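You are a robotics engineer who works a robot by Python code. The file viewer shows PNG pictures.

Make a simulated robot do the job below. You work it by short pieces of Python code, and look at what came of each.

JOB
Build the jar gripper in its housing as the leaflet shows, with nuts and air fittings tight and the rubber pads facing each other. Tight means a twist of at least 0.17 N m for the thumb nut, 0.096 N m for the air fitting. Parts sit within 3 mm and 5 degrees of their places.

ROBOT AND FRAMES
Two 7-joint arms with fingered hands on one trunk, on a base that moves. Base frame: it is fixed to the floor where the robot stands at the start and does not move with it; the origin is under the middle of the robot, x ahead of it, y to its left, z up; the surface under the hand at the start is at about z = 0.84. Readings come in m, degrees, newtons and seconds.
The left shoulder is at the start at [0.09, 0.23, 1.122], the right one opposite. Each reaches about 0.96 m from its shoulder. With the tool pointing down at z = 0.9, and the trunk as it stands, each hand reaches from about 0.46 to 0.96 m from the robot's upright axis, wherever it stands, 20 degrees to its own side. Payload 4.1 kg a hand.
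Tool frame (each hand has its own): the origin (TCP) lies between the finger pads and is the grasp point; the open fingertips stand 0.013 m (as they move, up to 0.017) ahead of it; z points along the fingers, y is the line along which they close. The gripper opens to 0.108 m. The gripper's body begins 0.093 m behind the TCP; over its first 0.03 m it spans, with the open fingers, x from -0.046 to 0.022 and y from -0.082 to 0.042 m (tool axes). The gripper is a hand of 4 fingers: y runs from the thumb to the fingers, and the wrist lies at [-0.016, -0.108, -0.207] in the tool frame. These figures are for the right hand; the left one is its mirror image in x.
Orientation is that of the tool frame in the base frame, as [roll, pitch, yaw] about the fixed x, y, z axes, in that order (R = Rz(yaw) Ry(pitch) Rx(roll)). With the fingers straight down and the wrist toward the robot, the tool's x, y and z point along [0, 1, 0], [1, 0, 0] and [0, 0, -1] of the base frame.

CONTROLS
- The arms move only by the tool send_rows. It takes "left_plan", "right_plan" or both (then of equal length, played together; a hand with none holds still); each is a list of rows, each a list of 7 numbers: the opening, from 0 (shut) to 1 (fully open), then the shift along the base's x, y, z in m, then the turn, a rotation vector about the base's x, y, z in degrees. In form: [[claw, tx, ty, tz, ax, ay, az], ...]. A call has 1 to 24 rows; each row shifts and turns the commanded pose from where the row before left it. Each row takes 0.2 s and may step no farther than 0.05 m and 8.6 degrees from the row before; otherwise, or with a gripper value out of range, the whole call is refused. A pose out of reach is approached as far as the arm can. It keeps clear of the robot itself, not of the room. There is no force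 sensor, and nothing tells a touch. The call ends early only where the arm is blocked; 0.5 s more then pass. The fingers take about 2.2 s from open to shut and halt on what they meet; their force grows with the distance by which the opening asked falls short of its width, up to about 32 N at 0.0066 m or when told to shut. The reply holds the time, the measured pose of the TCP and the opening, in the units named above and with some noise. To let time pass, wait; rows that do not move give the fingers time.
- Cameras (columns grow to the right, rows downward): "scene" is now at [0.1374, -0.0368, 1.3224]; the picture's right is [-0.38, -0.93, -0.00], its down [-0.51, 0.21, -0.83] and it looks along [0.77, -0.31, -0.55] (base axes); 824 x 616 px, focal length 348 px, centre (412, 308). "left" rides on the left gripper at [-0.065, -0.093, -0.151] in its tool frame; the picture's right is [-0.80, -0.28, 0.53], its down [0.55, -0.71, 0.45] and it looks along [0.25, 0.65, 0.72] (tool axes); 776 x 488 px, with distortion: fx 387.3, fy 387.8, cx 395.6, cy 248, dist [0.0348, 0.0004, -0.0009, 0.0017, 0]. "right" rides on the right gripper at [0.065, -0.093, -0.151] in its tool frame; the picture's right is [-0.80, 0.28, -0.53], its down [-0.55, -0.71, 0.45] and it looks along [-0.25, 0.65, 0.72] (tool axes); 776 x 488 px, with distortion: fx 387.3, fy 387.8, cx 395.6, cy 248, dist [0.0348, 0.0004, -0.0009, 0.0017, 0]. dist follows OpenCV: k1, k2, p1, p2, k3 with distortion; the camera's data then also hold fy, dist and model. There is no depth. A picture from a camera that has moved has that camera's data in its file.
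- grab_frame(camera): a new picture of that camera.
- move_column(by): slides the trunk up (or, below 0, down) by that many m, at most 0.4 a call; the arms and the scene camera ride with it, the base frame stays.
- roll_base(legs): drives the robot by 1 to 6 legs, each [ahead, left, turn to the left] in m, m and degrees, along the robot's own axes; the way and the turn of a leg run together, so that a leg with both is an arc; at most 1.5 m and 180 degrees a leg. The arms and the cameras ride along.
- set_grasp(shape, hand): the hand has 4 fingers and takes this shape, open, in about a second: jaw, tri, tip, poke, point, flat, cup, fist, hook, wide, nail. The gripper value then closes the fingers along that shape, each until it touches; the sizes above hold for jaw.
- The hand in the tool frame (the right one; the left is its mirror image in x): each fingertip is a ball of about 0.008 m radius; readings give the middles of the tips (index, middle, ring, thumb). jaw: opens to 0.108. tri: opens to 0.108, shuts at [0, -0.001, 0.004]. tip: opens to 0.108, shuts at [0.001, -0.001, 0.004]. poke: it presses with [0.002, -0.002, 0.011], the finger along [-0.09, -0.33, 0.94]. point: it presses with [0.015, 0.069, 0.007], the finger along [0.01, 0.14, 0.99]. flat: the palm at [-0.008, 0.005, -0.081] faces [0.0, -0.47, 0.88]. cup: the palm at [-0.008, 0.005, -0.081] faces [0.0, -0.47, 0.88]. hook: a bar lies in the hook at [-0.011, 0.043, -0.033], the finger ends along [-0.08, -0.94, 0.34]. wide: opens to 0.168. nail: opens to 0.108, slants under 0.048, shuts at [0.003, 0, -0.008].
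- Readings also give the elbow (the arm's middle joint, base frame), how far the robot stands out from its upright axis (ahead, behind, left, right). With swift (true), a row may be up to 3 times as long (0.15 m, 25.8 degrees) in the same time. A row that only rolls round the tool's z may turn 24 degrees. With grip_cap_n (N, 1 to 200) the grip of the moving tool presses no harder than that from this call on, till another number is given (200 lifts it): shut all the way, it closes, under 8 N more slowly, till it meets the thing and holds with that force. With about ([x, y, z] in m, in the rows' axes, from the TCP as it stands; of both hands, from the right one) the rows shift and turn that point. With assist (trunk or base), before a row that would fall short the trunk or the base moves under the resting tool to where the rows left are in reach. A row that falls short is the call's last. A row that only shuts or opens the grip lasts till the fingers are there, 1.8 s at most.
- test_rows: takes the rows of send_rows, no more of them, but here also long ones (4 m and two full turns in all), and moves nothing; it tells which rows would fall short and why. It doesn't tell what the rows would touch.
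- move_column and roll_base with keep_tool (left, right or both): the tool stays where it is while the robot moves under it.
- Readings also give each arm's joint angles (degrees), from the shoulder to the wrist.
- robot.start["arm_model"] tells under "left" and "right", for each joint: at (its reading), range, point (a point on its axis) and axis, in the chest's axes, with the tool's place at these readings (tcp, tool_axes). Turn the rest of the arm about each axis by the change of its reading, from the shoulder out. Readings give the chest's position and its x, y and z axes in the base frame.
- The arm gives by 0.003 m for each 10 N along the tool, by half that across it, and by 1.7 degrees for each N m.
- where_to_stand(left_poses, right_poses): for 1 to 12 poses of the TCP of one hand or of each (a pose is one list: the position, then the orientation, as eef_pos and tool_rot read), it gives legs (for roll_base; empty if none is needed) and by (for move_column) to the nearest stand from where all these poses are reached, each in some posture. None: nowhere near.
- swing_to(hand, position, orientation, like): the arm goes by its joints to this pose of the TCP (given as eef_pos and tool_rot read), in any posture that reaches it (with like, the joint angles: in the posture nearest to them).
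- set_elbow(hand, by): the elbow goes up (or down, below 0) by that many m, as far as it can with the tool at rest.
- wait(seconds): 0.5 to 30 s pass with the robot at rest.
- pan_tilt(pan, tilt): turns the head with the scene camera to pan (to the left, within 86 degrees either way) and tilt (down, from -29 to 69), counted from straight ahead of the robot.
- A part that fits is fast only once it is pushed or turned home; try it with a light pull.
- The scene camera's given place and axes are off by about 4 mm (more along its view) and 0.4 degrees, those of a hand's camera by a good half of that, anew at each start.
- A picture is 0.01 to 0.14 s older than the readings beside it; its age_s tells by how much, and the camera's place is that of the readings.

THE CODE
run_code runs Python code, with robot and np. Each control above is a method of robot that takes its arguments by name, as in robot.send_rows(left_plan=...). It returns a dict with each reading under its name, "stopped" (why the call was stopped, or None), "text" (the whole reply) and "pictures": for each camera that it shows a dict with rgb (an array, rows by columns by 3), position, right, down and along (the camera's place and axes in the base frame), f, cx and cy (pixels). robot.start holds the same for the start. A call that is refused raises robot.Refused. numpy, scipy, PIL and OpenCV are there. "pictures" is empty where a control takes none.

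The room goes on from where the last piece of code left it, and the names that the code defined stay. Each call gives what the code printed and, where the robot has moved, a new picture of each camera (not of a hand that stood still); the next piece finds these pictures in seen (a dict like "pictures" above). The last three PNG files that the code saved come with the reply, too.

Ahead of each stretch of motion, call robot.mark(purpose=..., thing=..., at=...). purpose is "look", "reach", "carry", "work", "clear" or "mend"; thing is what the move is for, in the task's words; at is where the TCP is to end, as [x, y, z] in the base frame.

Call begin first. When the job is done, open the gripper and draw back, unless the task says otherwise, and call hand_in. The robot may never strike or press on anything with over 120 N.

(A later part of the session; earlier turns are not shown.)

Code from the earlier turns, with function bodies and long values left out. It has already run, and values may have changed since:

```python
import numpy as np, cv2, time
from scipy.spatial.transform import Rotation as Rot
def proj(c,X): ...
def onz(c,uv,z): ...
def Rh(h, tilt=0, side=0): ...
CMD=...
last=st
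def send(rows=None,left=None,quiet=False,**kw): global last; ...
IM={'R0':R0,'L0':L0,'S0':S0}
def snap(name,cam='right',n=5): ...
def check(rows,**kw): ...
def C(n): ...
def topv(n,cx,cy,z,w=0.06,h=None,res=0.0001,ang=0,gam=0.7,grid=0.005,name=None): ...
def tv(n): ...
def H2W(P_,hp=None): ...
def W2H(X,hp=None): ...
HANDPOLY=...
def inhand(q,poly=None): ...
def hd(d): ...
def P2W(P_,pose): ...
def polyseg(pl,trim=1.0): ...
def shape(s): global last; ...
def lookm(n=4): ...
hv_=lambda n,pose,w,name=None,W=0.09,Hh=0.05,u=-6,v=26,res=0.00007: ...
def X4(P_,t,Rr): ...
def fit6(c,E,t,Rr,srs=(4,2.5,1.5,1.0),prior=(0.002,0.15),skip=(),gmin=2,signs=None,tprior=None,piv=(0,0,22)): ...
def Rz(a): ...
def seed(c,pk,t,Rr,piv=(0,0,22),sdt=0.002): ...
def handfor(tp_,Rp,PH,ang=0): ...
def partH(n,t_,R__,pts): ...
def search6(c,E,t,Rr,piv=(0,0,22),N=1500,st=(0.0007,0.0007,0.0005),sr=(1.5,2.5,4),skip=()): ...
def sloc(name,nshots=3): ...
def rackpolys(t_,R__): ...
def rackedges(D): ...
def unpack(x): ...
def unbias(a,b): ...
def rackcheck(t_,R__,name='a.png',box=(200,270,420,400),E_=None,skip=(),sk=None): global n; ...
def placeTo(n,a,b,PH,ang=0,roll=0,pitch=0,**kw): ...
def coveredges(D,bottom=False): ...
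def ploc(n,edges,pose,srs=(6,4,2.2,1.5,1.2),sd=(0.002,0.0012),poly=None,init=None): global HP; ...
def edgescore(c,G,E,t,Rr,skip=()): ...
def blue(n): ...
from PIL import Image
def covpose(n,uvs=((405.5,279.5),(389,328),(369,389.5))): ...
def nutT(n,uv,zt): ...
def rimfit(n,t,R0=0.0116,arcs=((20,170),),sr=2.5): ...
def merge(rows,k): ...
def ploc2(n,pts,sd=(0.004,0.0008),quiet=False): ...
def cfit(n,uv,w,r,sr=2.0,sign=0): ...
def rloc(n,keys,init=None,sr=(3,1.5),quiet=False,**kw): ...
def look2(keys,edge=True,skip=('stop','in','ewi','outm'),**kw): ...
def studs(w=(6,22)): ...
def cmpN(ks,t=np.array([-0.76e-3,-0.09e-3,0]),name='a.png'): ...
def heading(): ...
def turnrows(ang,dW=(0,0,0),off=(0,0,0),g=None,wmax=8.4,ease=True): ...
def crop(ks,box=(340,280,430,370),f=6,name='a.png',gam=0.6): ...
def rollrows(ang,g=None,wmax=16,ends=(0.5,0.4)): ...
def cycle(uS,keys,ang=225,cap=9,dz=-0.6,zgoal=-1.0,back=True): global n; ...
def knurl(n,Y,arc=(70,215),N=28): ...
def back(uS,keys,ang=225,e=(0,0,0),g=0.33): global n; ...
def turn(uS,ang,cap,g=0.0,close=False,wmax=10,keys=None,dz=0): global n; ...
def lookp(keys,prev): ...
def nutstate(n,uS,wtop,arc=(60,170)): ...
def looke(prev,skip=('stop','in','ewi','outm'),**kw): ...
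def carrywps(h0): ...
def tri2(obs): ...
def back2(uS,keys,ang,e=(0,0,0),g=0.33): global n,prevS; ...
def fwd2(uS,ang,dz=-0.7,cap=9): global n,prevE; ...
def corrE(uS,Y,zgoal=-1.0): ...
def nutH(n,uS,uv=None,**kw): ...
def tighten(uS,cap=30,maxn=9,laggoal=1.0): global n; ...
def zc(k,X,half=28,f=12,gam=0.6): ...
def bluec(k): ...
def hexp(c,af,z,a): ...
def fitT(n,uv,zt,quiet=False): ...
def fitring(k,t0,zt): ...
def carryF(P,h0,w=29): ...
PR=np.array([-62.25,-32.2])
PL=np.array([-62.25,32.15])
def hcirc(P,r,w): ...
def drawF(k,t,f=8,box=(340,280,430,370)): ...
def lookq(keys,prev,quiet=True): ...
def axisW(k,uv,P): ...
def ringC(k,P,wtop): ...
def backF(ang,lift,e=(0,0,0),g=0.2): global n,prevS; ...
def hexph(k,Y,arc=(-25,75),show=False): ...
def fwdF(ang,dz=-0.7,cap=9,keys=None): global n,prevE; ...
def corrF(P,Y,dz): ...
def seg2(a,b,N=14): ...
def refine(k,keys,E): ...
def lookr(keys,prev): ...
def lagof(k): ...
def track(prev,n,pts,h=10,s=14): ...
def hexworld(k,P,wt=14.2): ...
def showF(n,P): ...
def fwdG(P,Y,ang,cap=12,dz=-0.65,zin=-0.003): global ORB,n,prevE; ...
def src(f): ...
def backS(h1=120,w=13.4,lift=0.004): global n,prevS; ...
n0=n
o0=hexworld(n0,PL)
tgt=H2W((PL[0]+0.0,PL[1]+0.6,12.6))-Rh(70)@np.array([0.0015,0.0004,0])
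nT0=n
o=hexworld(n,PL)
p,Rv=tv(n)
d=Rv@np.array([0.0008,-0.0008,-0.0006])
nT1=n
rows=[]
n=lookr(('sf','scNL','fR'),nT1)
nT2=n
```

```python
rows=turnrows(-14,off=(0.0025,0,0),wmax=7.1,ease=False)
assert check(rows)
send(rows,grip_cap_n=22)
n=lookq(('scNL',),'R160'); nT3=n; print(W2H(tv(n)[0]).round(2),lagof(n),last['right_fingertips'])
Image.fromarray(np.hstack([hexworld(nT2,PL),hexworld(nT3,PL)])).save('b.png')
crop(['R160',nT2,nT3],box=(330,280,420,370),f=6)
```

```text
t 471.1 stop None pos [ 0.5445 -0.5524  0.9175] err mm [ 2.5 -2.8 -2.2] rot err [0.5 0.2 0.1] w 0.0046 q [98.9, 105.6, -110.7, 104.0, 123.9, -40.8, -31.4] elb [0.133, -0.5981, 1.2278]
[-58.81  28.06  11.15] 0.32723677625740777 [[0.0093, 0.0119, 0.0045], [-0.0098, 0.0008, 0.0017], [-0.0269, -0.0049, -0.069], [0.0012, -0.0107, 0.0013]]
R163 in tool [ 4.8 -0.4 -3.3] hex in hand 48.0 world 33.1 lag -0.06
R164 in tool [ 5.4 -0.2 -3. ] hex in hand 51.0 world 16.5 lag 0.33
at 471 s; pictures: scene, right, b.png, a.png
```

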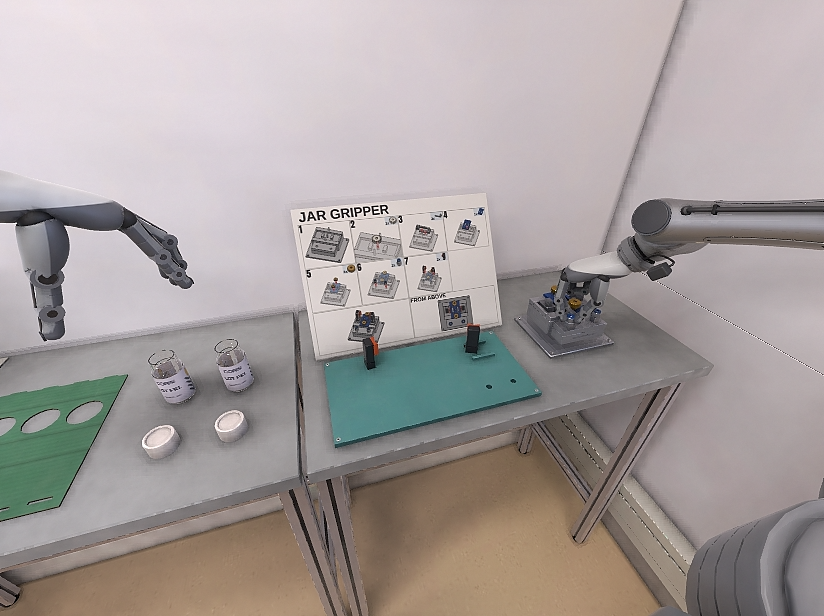

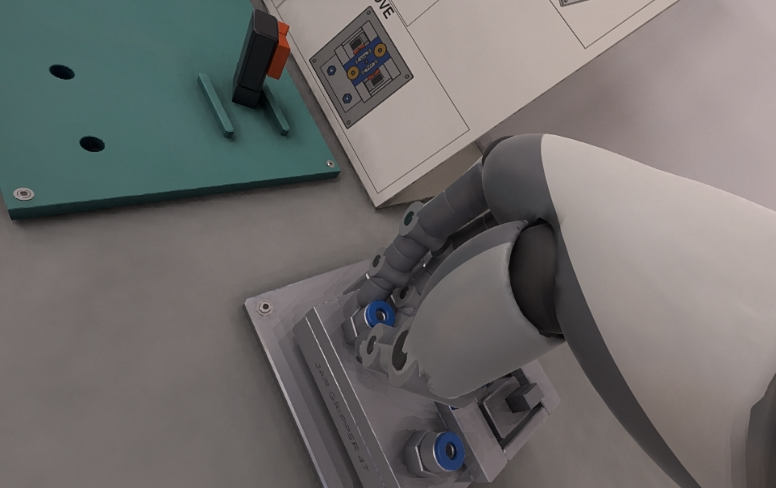

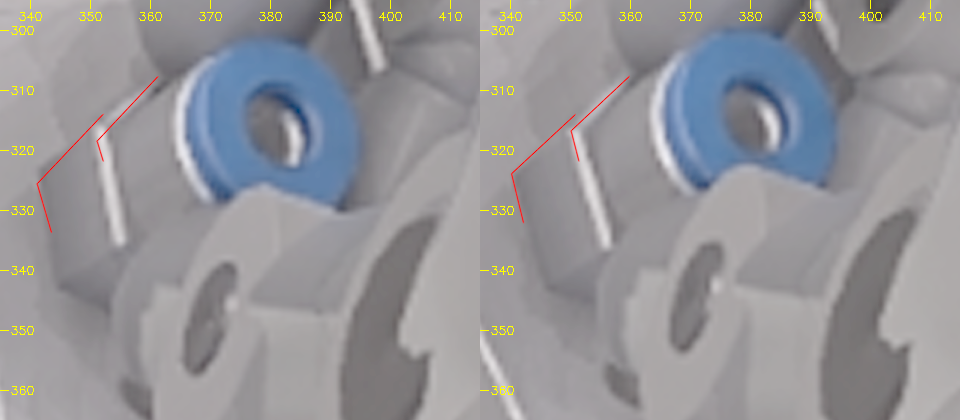

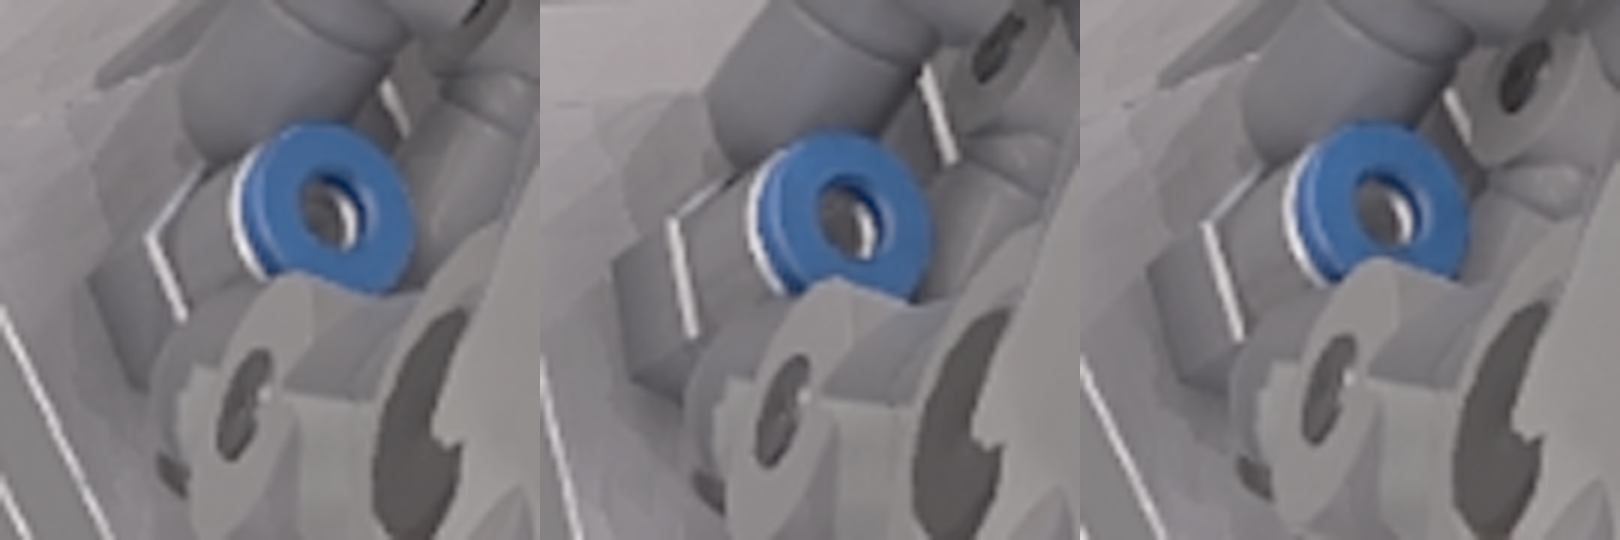

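```python
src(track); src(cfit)
def relrot(k0,k1,show=False):
    """camera motion between two pictures from tracked static features; depth from known planes"""
    c0=C(k0); A=cv2.cvtColor(IM[k0]['rgb'],cv2.COLOR_RGB2GRAY); B=cv2.cvtColor(IM[k1]['rgb'],cv2.COLOR_RGB2GRAY)
    pts=cv2.goodFeaturesToTrack(A,500,0.01,6)[:,0]; pts=pts[~inhand(pts,HANDPOLY)]
    pts=pts[(np.hypot(pts[:,0]-380,pts[:,1]-320)>60)&(pts[:,0]>8)&(pts[:,0]<768)&(pts[:,1]>8)&(pts[:,1]<480)]
    q,st,er=cv2.calcOpticalFlowPyrLK(A,B,pts.astype(np.float32),None,winSize=(15,15),maxLevel=2); ok=(st[:,0]>0); pts=pts[ok]; q=q[ok]
    X=[];Q=[]
    nl=np.array([-0.862,0.078,0.501]); pl=np.array([0.7297,-0.291,0.9565])
    for a,b in zip(pts,q):
        x=np.array(onz(c0,a[None],0.851)).reshape(3); dvec=x-c0['position']; s=((pl-c0['position'])@nl)/(dvec@nl); xl=c0['position']+s*dvec
        if 0<s<1 and -0.478<xl[1]<-0.056 and xl[2]<1.11: x=xl
        elif not(0.43<x[0]<0.68 and -0.45<x[1]<-0.1): 
            h=W2H(x)
            if not(-90<h[0]<-76 and abs(h[1])<80): continue
        X.append(x);Q.append(b)
    X=np.array(X);Q=np.array(Q); p0,R0=tv(k0)
    def res(v):
        Rm_=Rot.from_rotvec(v[3:]).as_matrix(); c=dict(c0); c['position']=p0+v[:3]+Rm_@(c0['position']-p0)
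        for k in ('right','down','along'): c[k]=Rm_@c0[k]
        return (proj(c,X)-Q).ravel()
    from scipy.optimize import least_squares
    s=least_squares(res,np.zeros(6),loss='soft_l1',f_scale=0.1,x_scale=1e-3)
    print(k0,k1,'n',len(X),'shift tool mm',(s.x[:3]@R0*1e3).round(2),'turn base deg',np.degrees(s.x[3:]).round(3),'med res',np.median(np.abs(s.fun)).round(3)); return s.x
snap('T0',n=8)
send([[0.16,0,0,0,0,0,0]],grip_cap_n=22)
print(last['right_fingertips'])
n=lookq(('scNL',),nT3); print(W2H(tv(n)[0]).round(2),lagof(n))
relrot(nT3,'T0'); relrot(nT3,n)
crop([nT3,n],box=(330,280,420,370),f=7)
```

```text
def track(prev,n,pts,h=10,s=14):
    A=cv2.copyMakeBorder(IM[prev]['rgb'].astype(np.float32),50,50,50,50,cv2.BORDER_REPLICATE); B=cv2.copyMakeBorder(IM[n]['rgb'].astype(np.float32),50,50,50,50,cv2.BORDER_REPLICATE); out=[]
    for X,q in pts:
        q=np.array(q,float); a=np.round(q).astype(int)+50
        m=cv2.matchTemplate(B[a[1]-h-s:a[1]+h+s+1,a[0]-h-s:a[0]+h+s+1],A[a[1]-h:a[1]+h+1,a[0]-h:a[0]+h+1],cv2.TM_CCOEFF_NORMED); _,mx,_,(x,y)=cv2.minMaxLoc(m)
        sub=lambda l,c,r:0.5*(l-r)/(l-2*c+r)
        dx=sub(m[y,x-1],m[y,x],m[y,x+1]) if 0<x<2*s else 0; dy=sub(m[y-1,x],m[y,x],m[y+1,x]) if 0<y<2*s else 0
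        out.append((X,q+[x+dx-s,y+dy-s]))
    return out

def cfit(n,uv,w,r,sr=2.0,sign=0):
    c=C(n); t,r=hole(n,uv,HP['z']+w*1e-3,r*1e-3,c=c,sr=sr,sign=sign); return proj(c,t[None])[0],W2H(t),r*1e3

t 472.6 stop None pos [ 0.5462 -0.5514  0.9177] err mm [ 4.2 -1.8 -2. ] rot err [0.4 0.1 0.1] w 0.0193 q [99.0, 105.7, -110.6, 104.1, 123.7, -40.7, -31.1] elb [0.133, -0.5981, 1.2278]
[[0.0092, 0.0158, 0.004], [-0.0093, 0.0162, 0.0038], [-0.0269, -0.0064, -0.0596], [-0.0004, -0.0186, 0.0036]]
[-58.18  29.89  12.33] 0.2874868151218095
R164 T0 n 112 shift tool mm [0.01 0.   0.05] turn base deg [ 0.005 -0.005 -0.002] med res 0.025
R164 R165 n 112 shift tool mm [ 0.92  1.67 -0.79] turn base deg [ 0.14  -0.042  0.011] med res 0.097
at 473 s; pictures: scene, right, a.png
```

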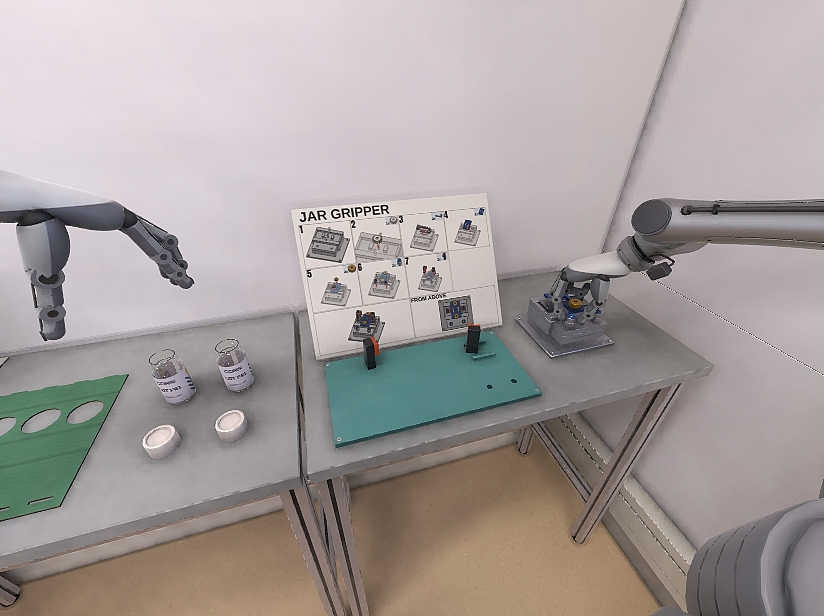

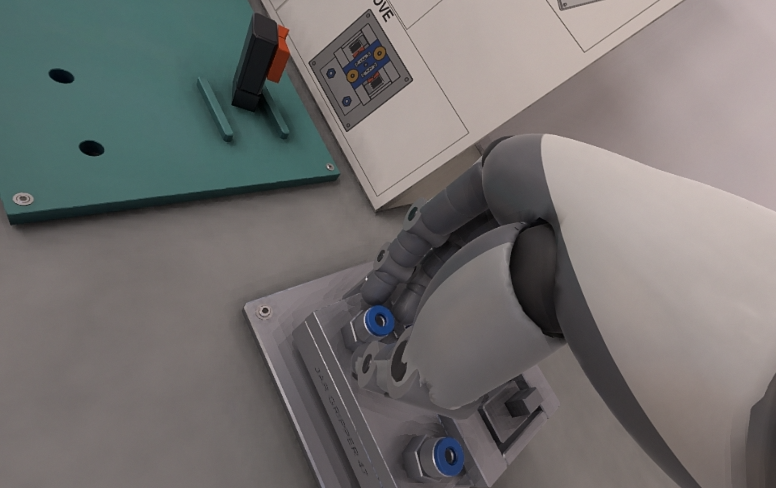

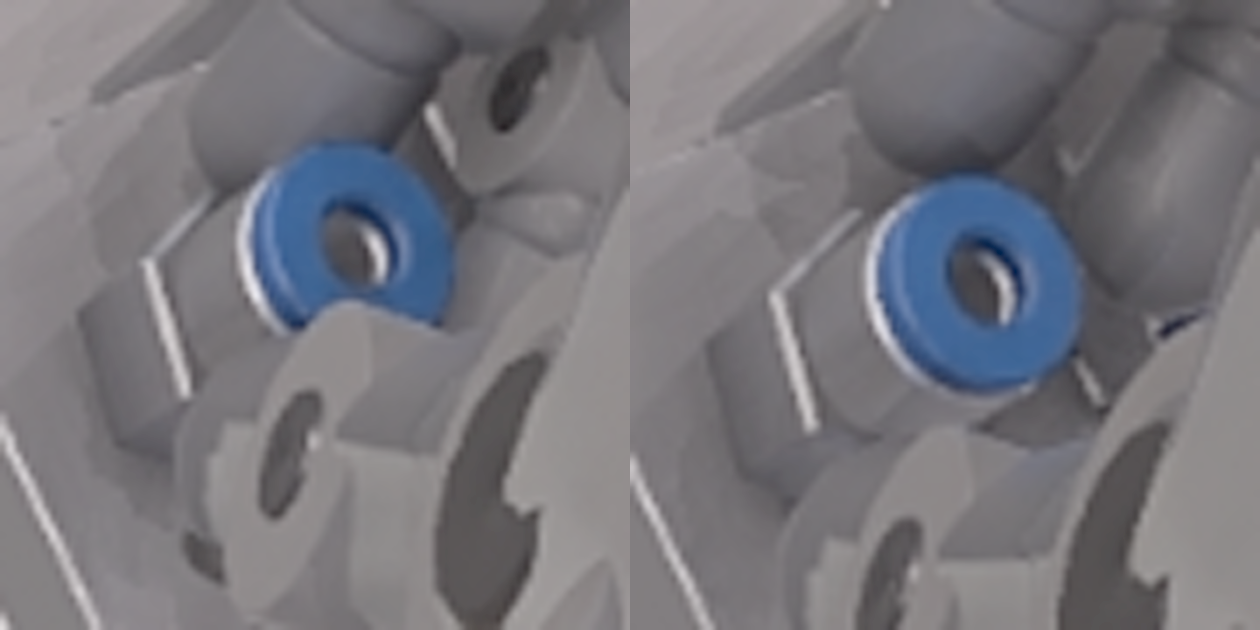

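```python
for i in range(108,142):
    k='R%d'%i
    if k in IM:
        s=IM[k]['state']; p,Rv=tv(k); print(k,s['time'],W2H(p).round(1),'h',round(np.degrees(np.arctan2(IM[k]['cmd']['R'][1,1],IM[k]['cmd']['R'][0,1])),1),'g',round(IM[k]['cmd']['g'],2),'lag',round(lagof(k),2),np.round(np.array(s['right_fingertips'])[[0,1,3],:2]*1e3,1).tolist(),'fit in tool',((H2W((*PR,14.2))-p)@Rv*1e3).round(1))
```

```text
R108 299.6 [-130.9  189.2  -32.2] h 10.0 g 0.0 lag 0.3 [[9.1, 10.0], [-9.5, 12.8], [1.7, -11.9]] fit in tool [-231.5    7.4  -47.4]
R109 300.9 [-132.   190.4    0.1] h 10.0 g 0.0 lag 0.26 [[9.3, 9.6], [-9.5, 11.8], [1.2, -10.7]] fit in tool [-233.1    8.1  -15.2]
R110 304.6 [-63.7 -32.2  34.7] h 120.0 g 0.0 lag 0.23 [[9.6, 9.5], [-9.5, 11.8], [1.2, -10.7]] fit in tool [-1.2 -1.  20.5]
R111 305.7 [-62.7 -33.5  22.5] h 120.0 g 0.0 lag 0.21 [[9.6, 9.5], [-9.0, 12.3], [1.2, -10.7]] fit in tool [-1.2  0.8  8.3]
R112 307.0 [-62.2 -32.3  19.6] h 120.0 g 0.0 lag 0.12 [[9.6, 9.5], [-9.0, 12.3], [1.2, -10.7]] fit in tool [-0.   0.   5.4]
R113 307.9 [-62.6 -32.9  17.4] h 120.0 g 0.0 lag 0.18 [[9.6, 9.5], [-9.8, 11.1], [-0.8, -11.8]] fit in tool [-0.7  0.3  3.2]
R114 312.6 [-60.5 -32.5  18.6] h -140.0 g 0.0 lag 0.03 [[9.0, 8.3], [-10.3, 11.0], [0.9, -11.5]] fit in tool [-1.5  1.   4.4]
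R115 317.4 [-60.9 -31.9  16.2] h 120.0 g 0.2 lag 0.08 [[9.3, 17.9], [-10.7, 19.1], [-0.9, -20.4]] fit in tool [1.2 0.5 2. ]
R116 322.3 [-58.4 -33.7  18.5] h -140.0 g 0.02 lag 0.26 [[9.2, 6.4], [-10.0, 14.3], [1.2, -10.0]] fit in tool [-3.8  1.6  4.2]
R117 327.2 [-62.  -31.1  15.3] h 120.0 g 0.2 lag -0.13 [[9.3, 17.8], [-10.5, 18.9], [-1.2, -20.6]] fit in tool [ 0.9 -0.7  1.1]
R118 332.5 [-60.  -33.3  17.3] h -140.0 g 0.02 lag 0.13 [[9.0, 8.1], [-7.1, 13.0], [0.7, -11.7]] fit in tool [-2.3  0.8  3.1]
R119 337.3 [-61.6 -32.   14.4] h 120.0 g 0.2 lag 0.14 [[8.3, 17.9], [-9.7, 19.1], [-1.4, -19.0]] fit in tool [0.6 0.2 0.2]
R120 342.2 [-59.5 -33.7  16.2] h -140.0 g 0.02 lag 0.29 [[8.7, 5.4], [-8.3, 13.3], [1.2, -10.5]] fit in tool [-3.   0.9  2. ]
R121 347.1 [-61.6 -31.1  14.2] h 120.0 g 0.2 lag 0.06 [[9.0, 18.6], [-9.1, 16.4], [-0.9, -18.8]] fit in tool [ 1.2 -0.5  0. ]
R122 352.4 [-60.9 -33.1  16. ] h -140.0 g 0.02 lag -0.04 [[10.4, 8.1], [-10.4, 10.7], [1.3, -12.5]] fit in tool [-1.6  0.3  1.8]
R123 357.2 [-62.6 -31.5  14.5] h 120.0 g 0.2 lag 0.2 [[8.3, 18.5], [-9.7, 18.7], [-0.6, -18.3]] fit in tool [ 0.1 -0.8  0.3]
R124 362.1 [-60.9 -32.8  15.3] h -140.0 g 0.02 lag 0.07 [[9.1, 9.4], [-9.5, 10.7], [1.4, -12.3]] fit in tool [-1.4  0.5  1.1]
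R125 366.9 [-61.7 -34.   12.2] h 120.0 g 0.2 lag 0.2 [[8.9, 18.3], [-9.4, 17.9], [-1.3, -20.2]] fit in tool [-0.6  1.8 -2. ]
R126 368.4 [-62.9 -32.5  13.9] h 120.0 g 0.0 lag 0.18 [[9.2, 8.1], [-8.6, 11.4], [-0.1, -12.4]] fit in tool [-0.7 -0.1 -0.3]
R127 369.9 [-65.5 -34.1  14. ] h 80.0 g 0.0 lag 0.17 [[7.8, 6.7], [-14.6, 6.7], [1.1, -9.3]] fit in tool [-3.   2.2 -0.2]
R128 371.2 [-61.2 -31.7  15. ] h 80.0 g 0.17 lag 0.08 [[9.6, 17.8], [-8.1, 19.8], [-0.8, -18.1]] fit in tool [ 1.  -0.6  0.8]
R129 373.7 [-62.6 -33.1  15.3] h 20.0 g 0.02 lag 0.02 [[9.8, 8.8], [-9.9, 10.0], [1.1, -11.2]] fit in tool [0.7 0.7 1.1]
R130 375.2 [-61.8 -29.6  13.8] h -25.0 g 0.02 lag 0.7 [[9.3, 4.3], [-9.2, 12.5], [1.1, -11.2]] fit in tool [-2.7  0.4 -0.4]
R131 376.3 [-60.8 -29.3  13.8] h -49.0 g 0.0 lag 0.71 [[9.1, 3.0], [-7.4, 13.1], [0.7, -9.7]] fit in tool [-3.1  0.9 -0.4]
R132 377.2 [-59.  -31.4  13.8] h -49.0 g 0.17 lag 0.31 [[9.0, 6.0], [-8.0, 15.9], [-0.2, -14.3]] fit in tool [-2.8 -1.8 -0.4]
R133 380.9 [-132.7  236.3   -8.9] h 25.0 g 0.3 lag 0.04 [[9.8, 23.6], [-9.0, 23.2], [-0.5, -23.8]] fit in tool [-267.4  -74.1  -23.7]
R134 382.4 [-130.4  238.7  -30.9] h 25.0 g 0.22 lag 0.11 [[8.2, 19.1], [-8.7, 19.0], [-1.6, -18.7]] fit in tool [-268.2  -77.7  -45.8]
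R135 383.9 [-130.4  238.4  -31. ] h 25.0 g 0.02 lag 0.1 [[9.7, 11.5], [-10.4, 11.0], [1.2, -11.2]] fit in tool [-267.9  -77.5  -45.8]
R136 387.6 [-63.5  29.7  34.6] h 120.0 g 0.02 lag -0.06 [[8.8, 12.0], [-9.5, 9.9], [1.2, -11.2]] fit in tool [ 34.5 -51.4  20.3]
R137 388.7 [-61.5  33.6  24.8] h 120.0 g 0.02 lag -0.07 [[8.8, 12.0], [-9.5, 9.9], [1.2, -11.2]] fit in tool [ 38.4 -53.4  10.7]
R138 389.8 [-61.8  32.3  22.3] h 120.0 g 0.02 lag -0.1 [[8.8, 12.0], [-9.7, 10.5], [1.2, -11.2]] fit in tool [ 37.4 -52.6   8.2]
R139 390.7 [-62.3  32.6  19. ] h 120.0 g 0.02 lag -0.05 [[9.1, 9.5], [-9.7, 10.5], [-0.7, -11.4]] fit in tool [ 37.2 -53.    5. ]
R140 396.1 [-61.1  30.7  15.8] h -160.0 g 0.02 lag 0.01 [[9.2, 9.2], [-8.9, 13.2], [0.5, -12.7]] fit in tool [56.4 27.8  1.8]
R141 401.1 [-61.6  33.1  15.5] h 120.0 g 0.2 lag 0.04 [[10.3, 17.7], [-9.1, 18.6], [-1.1, -17.8]] fit in tool [ 38.2 -53.    1.2]
at 473 s; pictures: none, as the robot has not moved
```

```python
crop(['R128','R129','R130','R131','R132'],box=(335,290,415,370),f=5)
for k in ['R128','R129','R130','R131','R132']: hexworld(k,PR)
for k in ['R154','R157','R160','R164','R165']:
    try: ringC(k,PR,14.3)
    except Exception as e: print(k,e)
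ringC('R165',PL,14.3); ringC('R161',PL,14.3);ringC('R128',PR,14.3)
Image.fromarray(np.hstack([IM['R131']['rgb'],IM['R132']['rgb']])).save('b.png')
```

```text
R128 in tool [ 1.  -0.6  0.8] hex in hand 54.0 world 1.2 lag 0.08
R129 in tool [0.7 0.7 1.1] hex in hand 46.0 world 9.2 lag 0.02
R130 in tool [-2.7  0.4 -0.4] hex in hand 55.0 world 15.9 lag 0.7
R131 in tool [-3.1  0.9 -0.4] hex in hand 55.0 world 51.9 lag 0.71
R132 in tool [-2.8 -1.8 -0.4] hex in hand 46.0 world 0.5 lag 0.31
R154 fitting top [-62.24 -32.18  15.11] area 887 in tool [-49.99 -35.42  -3.84]
R157 fitting top [-62.22 -32.15  15.96] area 931 in tool [-47.   -38.3   -5.83]
R160 fitting top [-62.21 -32.11  15.55] area 914 in tool [-47.54 -37.9   -4.48]
R164 fitting top [-62.05 -31.79  15.37] area 931 in tool [-45.48 -38.99  -4.69]
R165 fitting top [-62.06 -31.83  15.3 ] area 937 in tool [-46.61 -40.59  -3.44]
R165 fitting top [-62.24  32.09  15.67] area 755 in tool [ 4.25 -1.87 -3.31]
R161 fitting top [-62.09  31.97  15.  ] area 747 in tool [ 3.22 -0.85 -5.35]
R128 fitting top [-62.08 -32.33  15.21] area 676 in tool [ 0.86 -0.73 -0.25]
at 473 s; pictures: a.png, b.png
```

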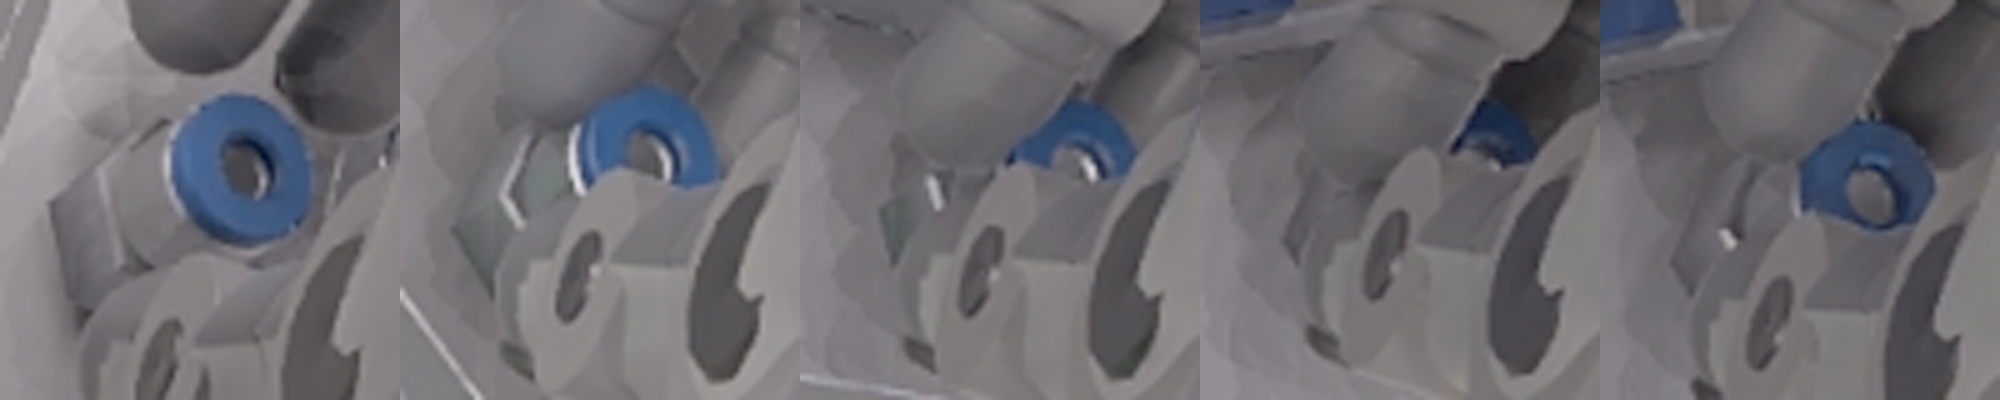

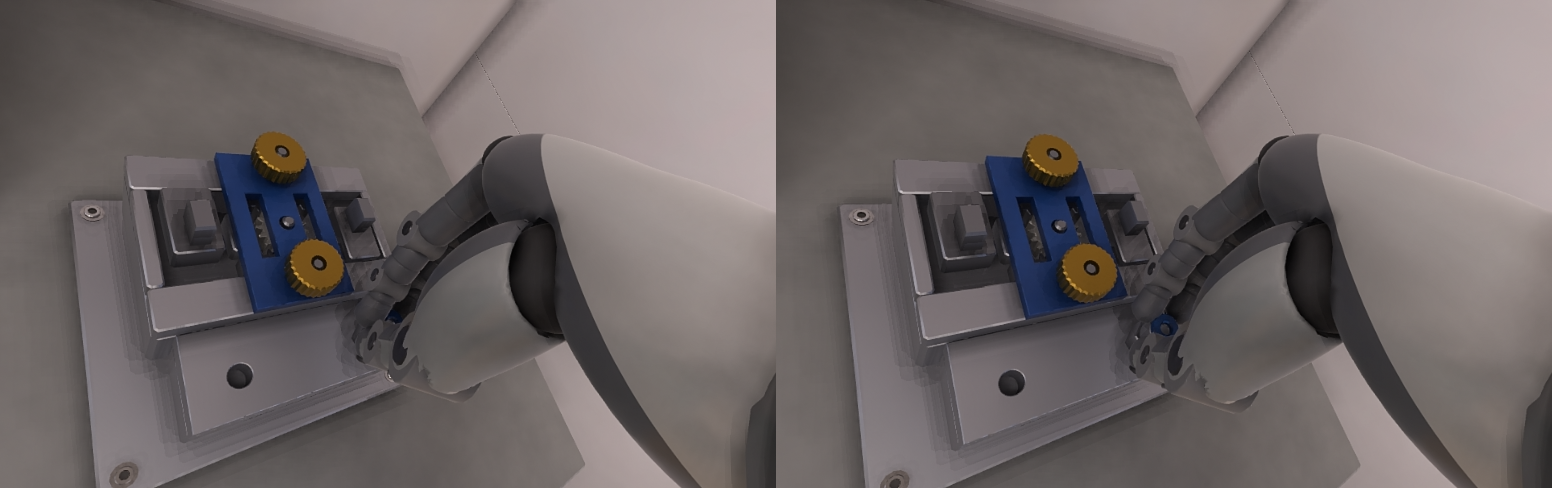

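```python
p,Rv=tv(n); pt=p.copy()
Yl=H2W((*PL,12)); tgt=Yl-Rh(100)@np.array([0.0006,0.0003,0]); d=tgt-p; d[2]=0.0; print(d*1e3)
CMD['right']['p']=p
ww=np.array([0.6,1,1,0.5]); ww/=ww.sum()
rows=[[0.19,*map(float,d*b),0,0,float(68*a)] for a,b in zip(ww,[0.35,0.35,0.2,0.1])]
assert check(rows,swift=True)
send(rows,swift=True,grip_cap_n=22)
n=lookr(('sn','sf','scNR','scNL','fR'),n); print(W2H(tv(n)[0]).round(2),lagof(n),last['right_fingertips'])
Y=ringC(n,PL,14.2); nU0=n
Image.fromarray(hexworld(n,PL)).save('b.png')
```

```text
[-3.204   2.4292  0.    ]
t 473.8 stop None pos [ 0.5409 -0.5495  0.9183] err mm [-0.4 -1.8 -0.5] rot err [ 0.3 -0.1 -0.1] w 0.021 q [92.5, 86.5, -104.5, 72.0, 148.8, -87.4, -105.9] elb [0.2515, -0.5662, 1.2172]
landmarks ['sn', 'scNL', 'fR']
R166 res [[-0.34, -0.38], [0.94, -0.1], [-0.19, 0.38]] tcp(H) [-63.22  31.95  11.99] vis-eef [-1.2   1.9   0.19] [0.01 0.05 0.01]
[-63.22  31.95  11.99] -0.18411790802346673 [[0.0088, 0.0178, 0.0045], [-0.0092, 0.0182, 0.0039], [-0.0266, -0.0076, -0.06], [-0.0007, -0.0192, 0.003]]
R166 fitting top [-62.12  32.11  14.46] area 693 in tool [-1.11 -0.12 -2.48]
R166 in tool [-1.  -0.  -2.2] hex in hand 53.0 world 22.0 lag -0.18
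at 474 s; pictures: scene, right, b.png
```

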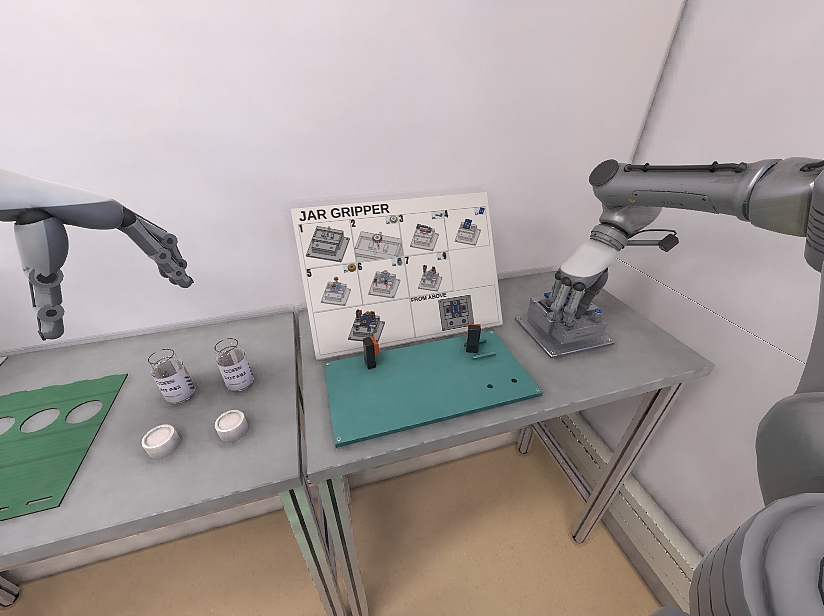

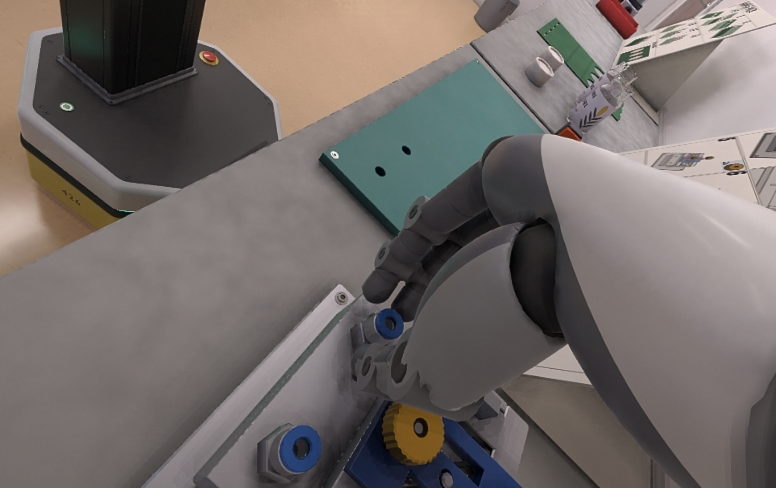

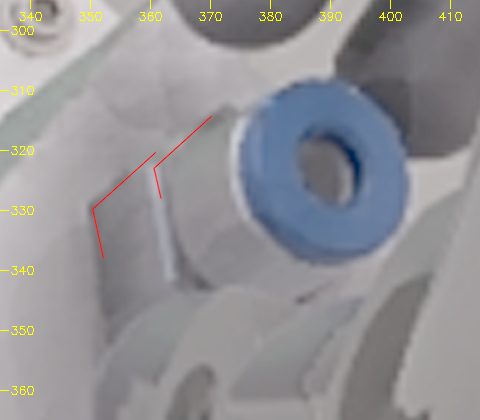

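```python
robot.mark(purpose='work',thing='air fitting',at=[float(x) for x in H2W((PL[0],PL[1],11.5))])
p,Rv=tv(n); d=Rv@np.array([-0.0013,0,0.0003])
send([[0.14,*map(float,d),0,0,0],[0.02,0,0,0,0,0,0],[0.02,0,0,0,0,0,0]],grip_cap_n=22)
n=lookq(('sn','scNL','fR'),nU0); nU1=n; print(W2H(tv(n)[0]).round(2),lagof(n),last['right_fingertips']); hexworld(n,PL)
rows=[]
for i in range(4):
    xt=Rh(100-7.5*i-4)[:,0]; rows.append([0.02,*map(float,-0.0002*xt),0,0,-7.5])
assert check(rows)
send(rows,grip_cap_n=22)
n=lookq(('sf','scNL','fR'),'R159'); nU2=n; print(W2H(tv(n)[0]).round(2),lagof(n),last['right_fingertips'])
Image.fromarray(np.hstack([hexworld(nU1,PL),hexworld(nU2,PL)])).save('b.png')
crop(['R161',nU1,nU2],box=(330,280,420,370),f=6)
```

```text
t 475.9 stop None pos [ 0.545  -0.5488  0.9174] err mm [ 2.4 -1.3 -1.1] rot err [ 0.4  0.2 -0.1] w 0.0094 q [92.4, 86.0, -104.4, 71.4, 148.8, -87.6, -105.9] elb [0.2584, -0.5629, 1.2194]
[-60.75  32.15  11.43] -0.1716929391170936 [[0.0098, 0.0111, 0.0028], [-0.0101, 0.0081, 0.0033], [-0.0272, -0.0069, -0.068], [0.0004, -0.0127, 0.0016]]
R167 in tool [ 1.5  0.4 -2.8] hex in hand 1.0 world 14.0 lag -0.17
t 477.2 stop None pos [ 0.5442 -0.5495  0.9156] err mm [ 0.8 -2.  -2.9] rot err [0.4 0.3 0.4] w 0.0089 q [96.2, 94.9, -108.3, 83.2, 148.4, -67.3, -81.2] elb [0.2037, -0.5846, 1.2272]
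[-59.88  32.04  10.26] 0.4326925889670008 [[0.0091, 0.0102, 0.0032], [-0.0106, 0.0087, 0.0025], [-0.0286, -0.0048, -0.0713], [0.0004, -0.0127, 0.0016]]
R167 in tool [ 1.5  0.4 -2.8] hex in hand 1.0 world 14.0 lag -0.17
R168 in tool [ 2.3 -0.5 -3.9] hex in hand 39.0 world 6.6 lag 0.43
at 477 s; pictures: scene, right, b.png, a.png
```

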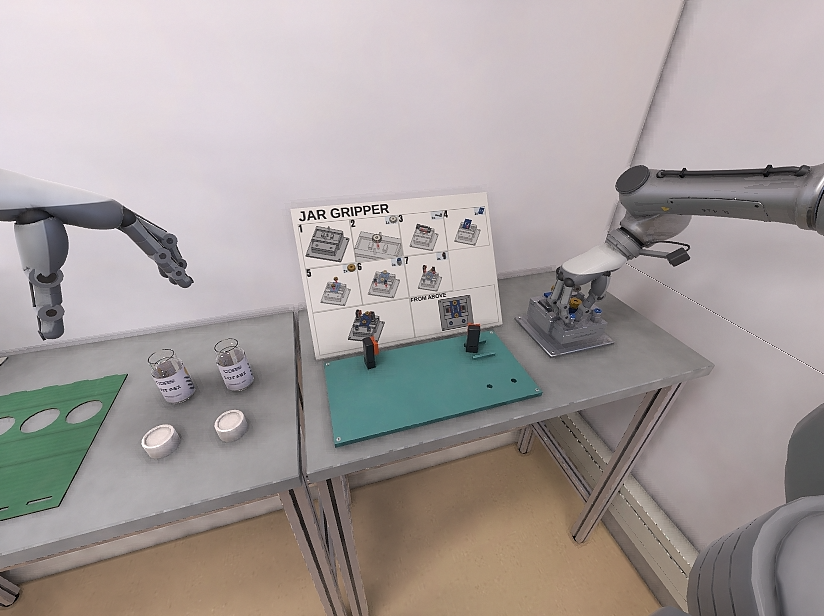

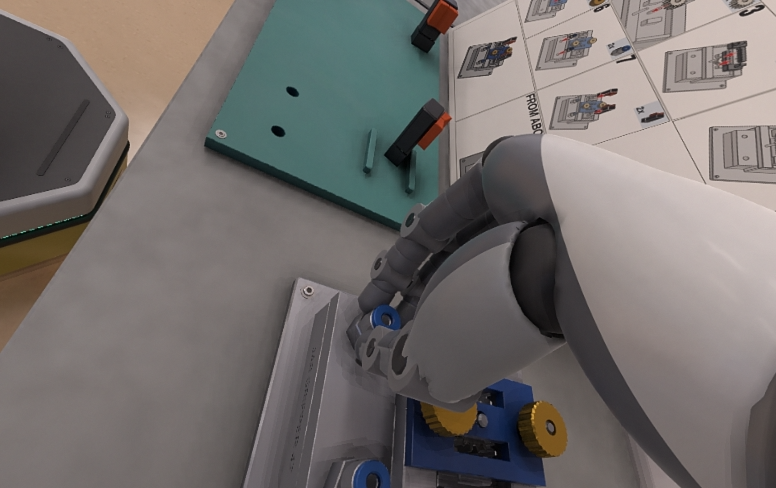

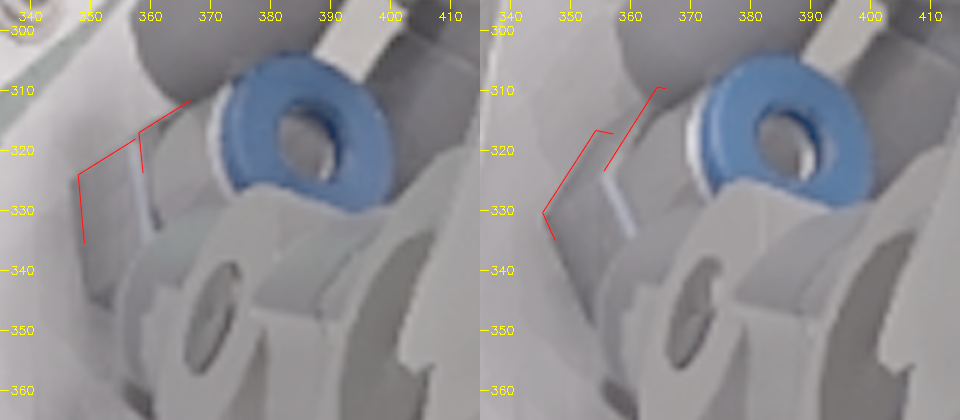

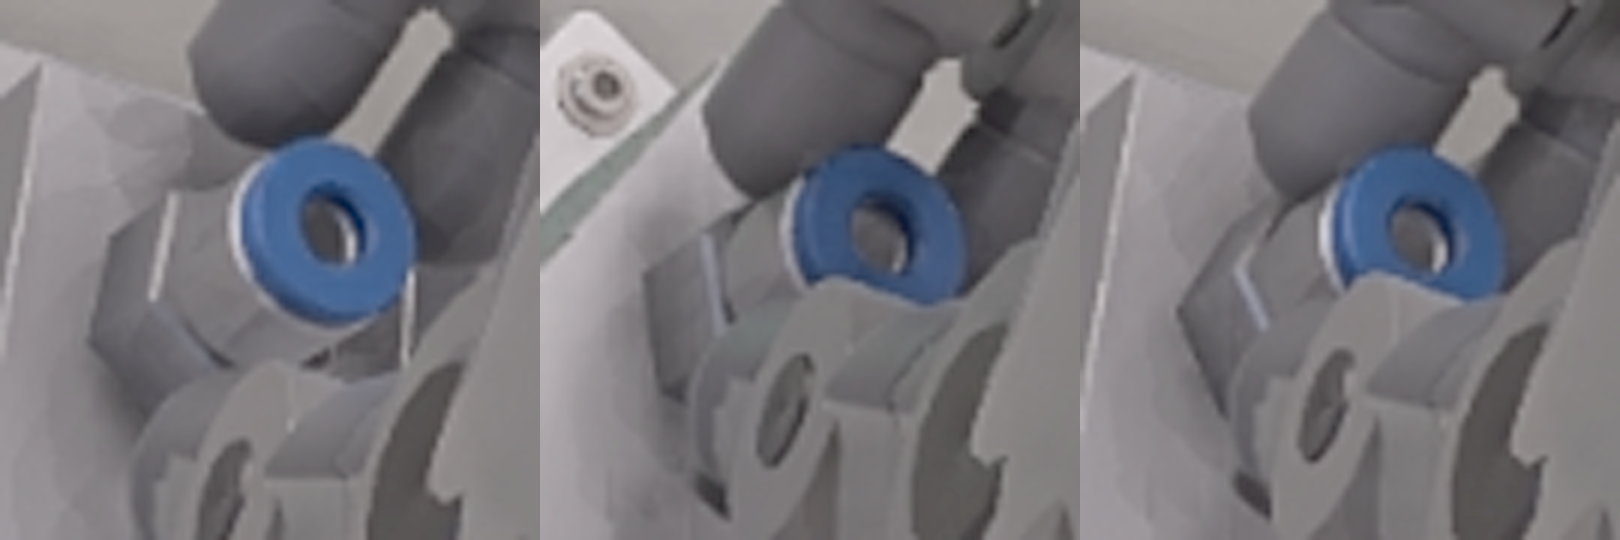

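```python
snap('T1',n=8)
robot.mark(purpose='clear',thing='air fitting',at=[float(x) for x in CMD['right']['p']])
send([[0.22,0,0,0,0,0,0]],grip_cap_n=22)
print(last['right_fingertips'])
n=lookq(('sf','scNL','fR'),nU2); print(W2H(tv(n)[0]).round(2),lagof(n))
relrot(nU2,'T1'); relrot(nU2,n)
Image.fromarray(hexworld(n,PL)).save('b.png'); ringC(n,PL,14.2)
crop(['R161',nU2,n],box=(330,280,420,370),f=6)
```

```text
t 478.7 stop None pos [ 0.5441 -0.5493  0.9157] err mm [ 0.7 -1.8 -2.8] rot err [0.4 0.3 0.1] w 0.0233 q [96.2, 95.0, -108.4, 83.4, 148.3, -67.1, -80.9] elb [0.2008, -0.5822, 1.2238]
[[0.009, 0.0195, 0.004], [-0.0088, 0.0184, 0.0042], [-0.0267, -0.0073, -0.0605], [-0.0011, -0.0214, 0.0037]]
[-60.    32.22  10.35] 0.1716414231207466
R168 T1 n 222 shift tool mm [-0. -0. -0.] turn base deg [0. 0. 0.] med res 0.003
R168 R169 n 222 shift tool mm [ 0.1   0.14 -0.18] turn base deg [-0.064  0.042 -0.253] med res 0.044
R169 in tool [ 2.2 -0.6 -3.8] hex in hand 38.0 world 7.3 lag 0.17
R169 fitting top [-61.86  31.73  14.86] area 725 in tool [ 1.71 -0.93 -4.5 ]
at 479 s; pictures: scene, right, b.png, a.png
```

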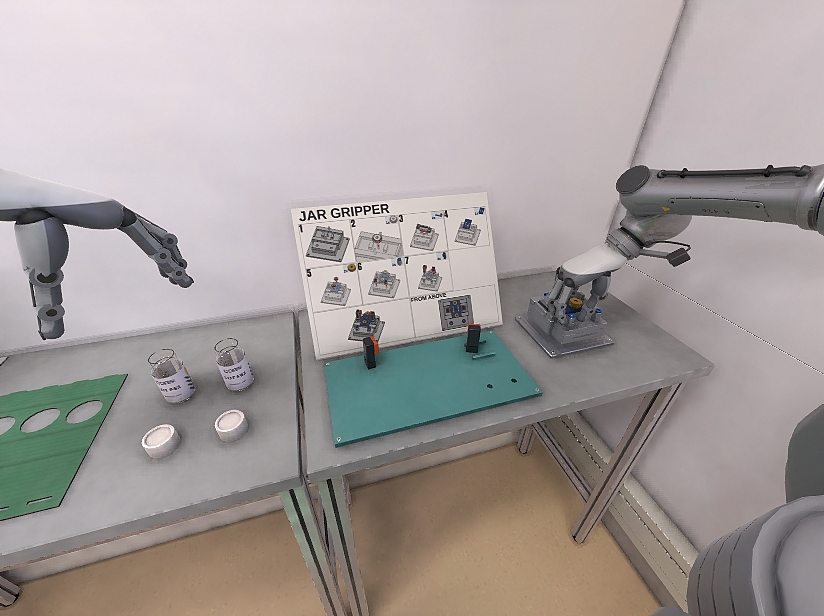

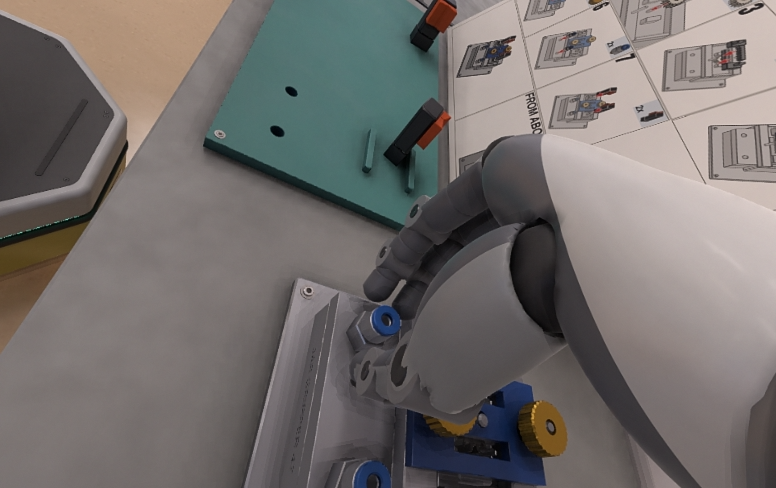

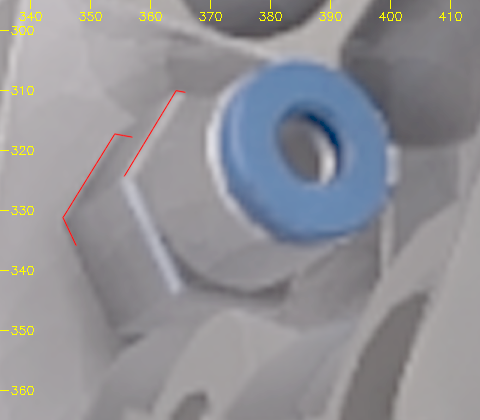

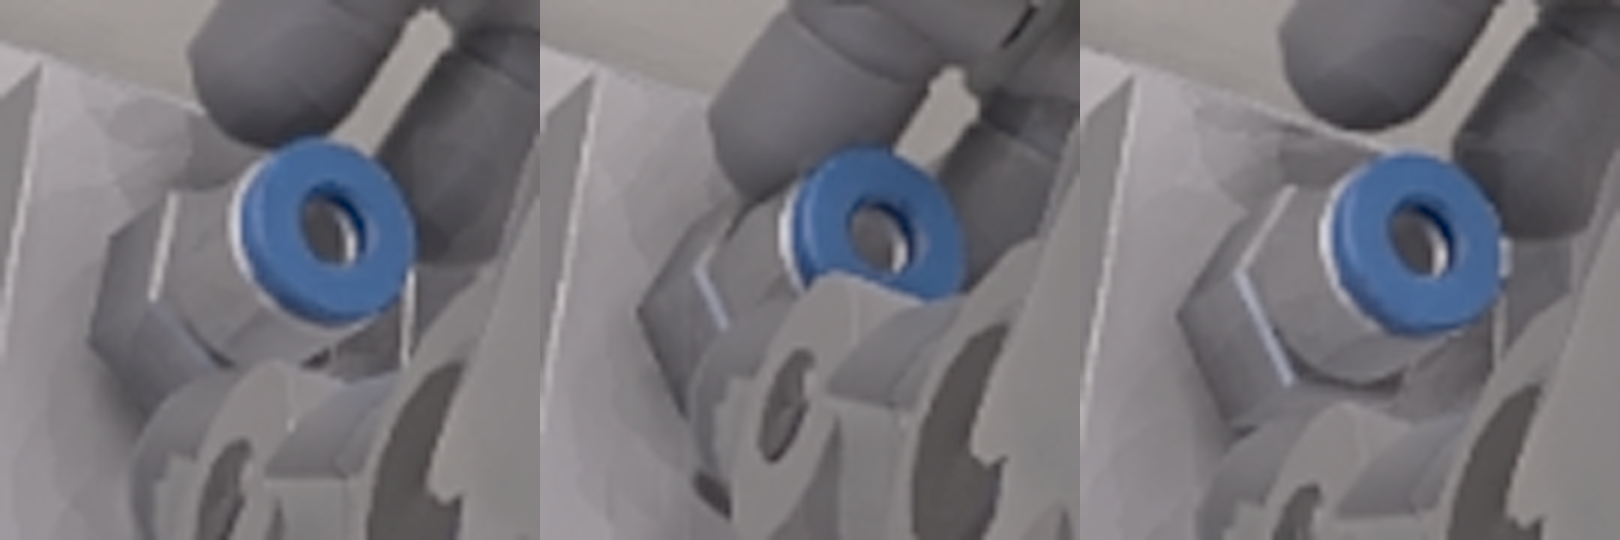

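```python
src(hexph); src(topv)
def hexview(k,P,w,s=14,half=13):
    c=C(k); u=np.arange(-half,half,1/s); U,V=np.meshgrid(-u,-u,indexing='ij')
    X=np.array([H2W((P[0],P[1],w))])+ (U.ravel()[:,None]*hd((1,0,0))+V.ravel()[:,None]*hd((0,1,0)))
    q=proj(c,X).astype(np.float32); o=cv2.remap(IM[k]['rgb'],q[:,0].reshape(U.shape),q[:,1].reshape(U.shape),cv2.INTER_CUBIC)
    o=np.ascontiguousarray((255*(o/255.)**0.6).astype(np.uint8)); cv2.putText(o,k,(4,14),0,0.5,(255,255,0),1)
    m=o.shape[0]//2
    for a in range(0,360,30):
        cv2.line(o,(int(m-np.sin(np.radians(a))*s*11),int(m-np.cos(np.radians(a))*s*11)),(int(m-np.sin(np.radians(a))*s*12.5),int(m-np.cos(np.radians(a))*s*12.5)),(255,0,0),1)
    return o
a=np.hstack([hexview(k,PR,0.0) for k in ['R128','R129','R130','R131','R132']])
b=np.hstack([hexview(k,PR,0.0) for k in ['R149','R166','R163','R160','R154']])
Image.fromarray(np.vstack([a,b])).save('a.png')
```

```text
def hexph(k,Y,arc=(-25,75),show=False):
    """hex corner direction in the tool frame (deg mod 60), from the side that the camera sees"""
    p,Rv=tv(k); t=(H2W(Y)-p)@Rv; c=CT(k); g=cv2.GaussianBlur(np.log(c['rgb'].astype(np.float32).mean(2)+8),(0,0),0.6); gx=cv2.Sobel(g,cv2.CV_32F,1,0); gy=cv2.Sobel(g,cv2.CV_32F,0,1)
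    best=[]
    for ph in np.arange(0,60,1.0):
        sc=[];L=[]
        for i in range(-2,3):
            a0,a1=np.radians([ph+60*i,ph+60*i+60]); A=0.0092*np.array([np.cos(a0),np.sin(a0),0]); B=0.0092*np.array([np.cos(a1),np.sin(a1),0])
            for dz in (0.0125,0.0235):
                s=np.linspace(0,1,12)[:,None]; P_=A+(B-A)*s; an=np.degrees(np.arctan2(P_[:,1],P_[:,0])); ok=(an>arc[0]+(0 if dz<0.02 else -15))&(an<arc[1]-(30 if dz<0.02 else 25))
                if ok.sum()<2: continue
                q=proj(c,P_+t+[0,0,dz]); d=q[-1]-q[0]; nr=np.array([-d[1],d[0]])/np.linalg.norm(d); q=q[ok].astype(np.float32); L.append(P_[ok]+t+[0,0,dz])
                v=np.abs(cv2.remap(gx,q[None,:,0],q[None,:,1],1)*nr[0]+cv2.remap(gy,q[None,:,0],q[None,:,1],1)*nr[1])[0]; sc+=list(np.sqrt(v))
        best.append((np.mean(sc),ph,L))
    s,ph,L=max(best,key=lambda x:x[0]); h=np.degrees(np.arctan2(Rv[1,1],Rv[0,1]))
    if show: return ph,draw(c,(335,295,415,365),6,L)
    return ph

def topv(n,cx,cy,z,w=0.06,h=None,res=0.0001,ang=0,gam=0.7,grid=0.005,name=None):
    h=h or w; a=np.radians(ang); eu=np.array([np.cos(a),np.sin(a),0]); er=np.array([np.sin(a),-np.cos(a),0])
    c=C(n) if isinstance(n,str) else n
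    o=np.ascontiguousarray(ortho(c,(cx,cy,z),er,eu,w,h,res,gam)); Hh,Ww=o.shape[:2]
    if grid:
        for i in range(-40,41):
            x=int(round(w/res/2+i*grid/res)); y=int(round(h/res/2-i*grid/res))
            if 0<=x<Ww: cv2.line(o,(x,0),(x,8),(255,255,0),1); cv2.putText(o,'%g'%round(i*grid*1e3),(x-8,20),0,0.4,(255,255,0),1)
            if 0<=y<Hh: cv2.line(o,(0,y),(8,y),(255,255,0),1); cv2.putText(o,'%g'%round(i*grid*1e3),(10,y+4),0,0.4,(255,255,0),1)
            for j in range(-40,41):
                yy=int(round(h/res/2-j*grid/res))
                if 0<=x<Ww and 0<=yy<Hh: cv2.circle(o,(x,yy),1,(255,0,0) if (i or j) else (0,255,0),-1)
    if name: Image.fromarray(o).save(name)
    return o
at 479 s; pictures: a.png
```

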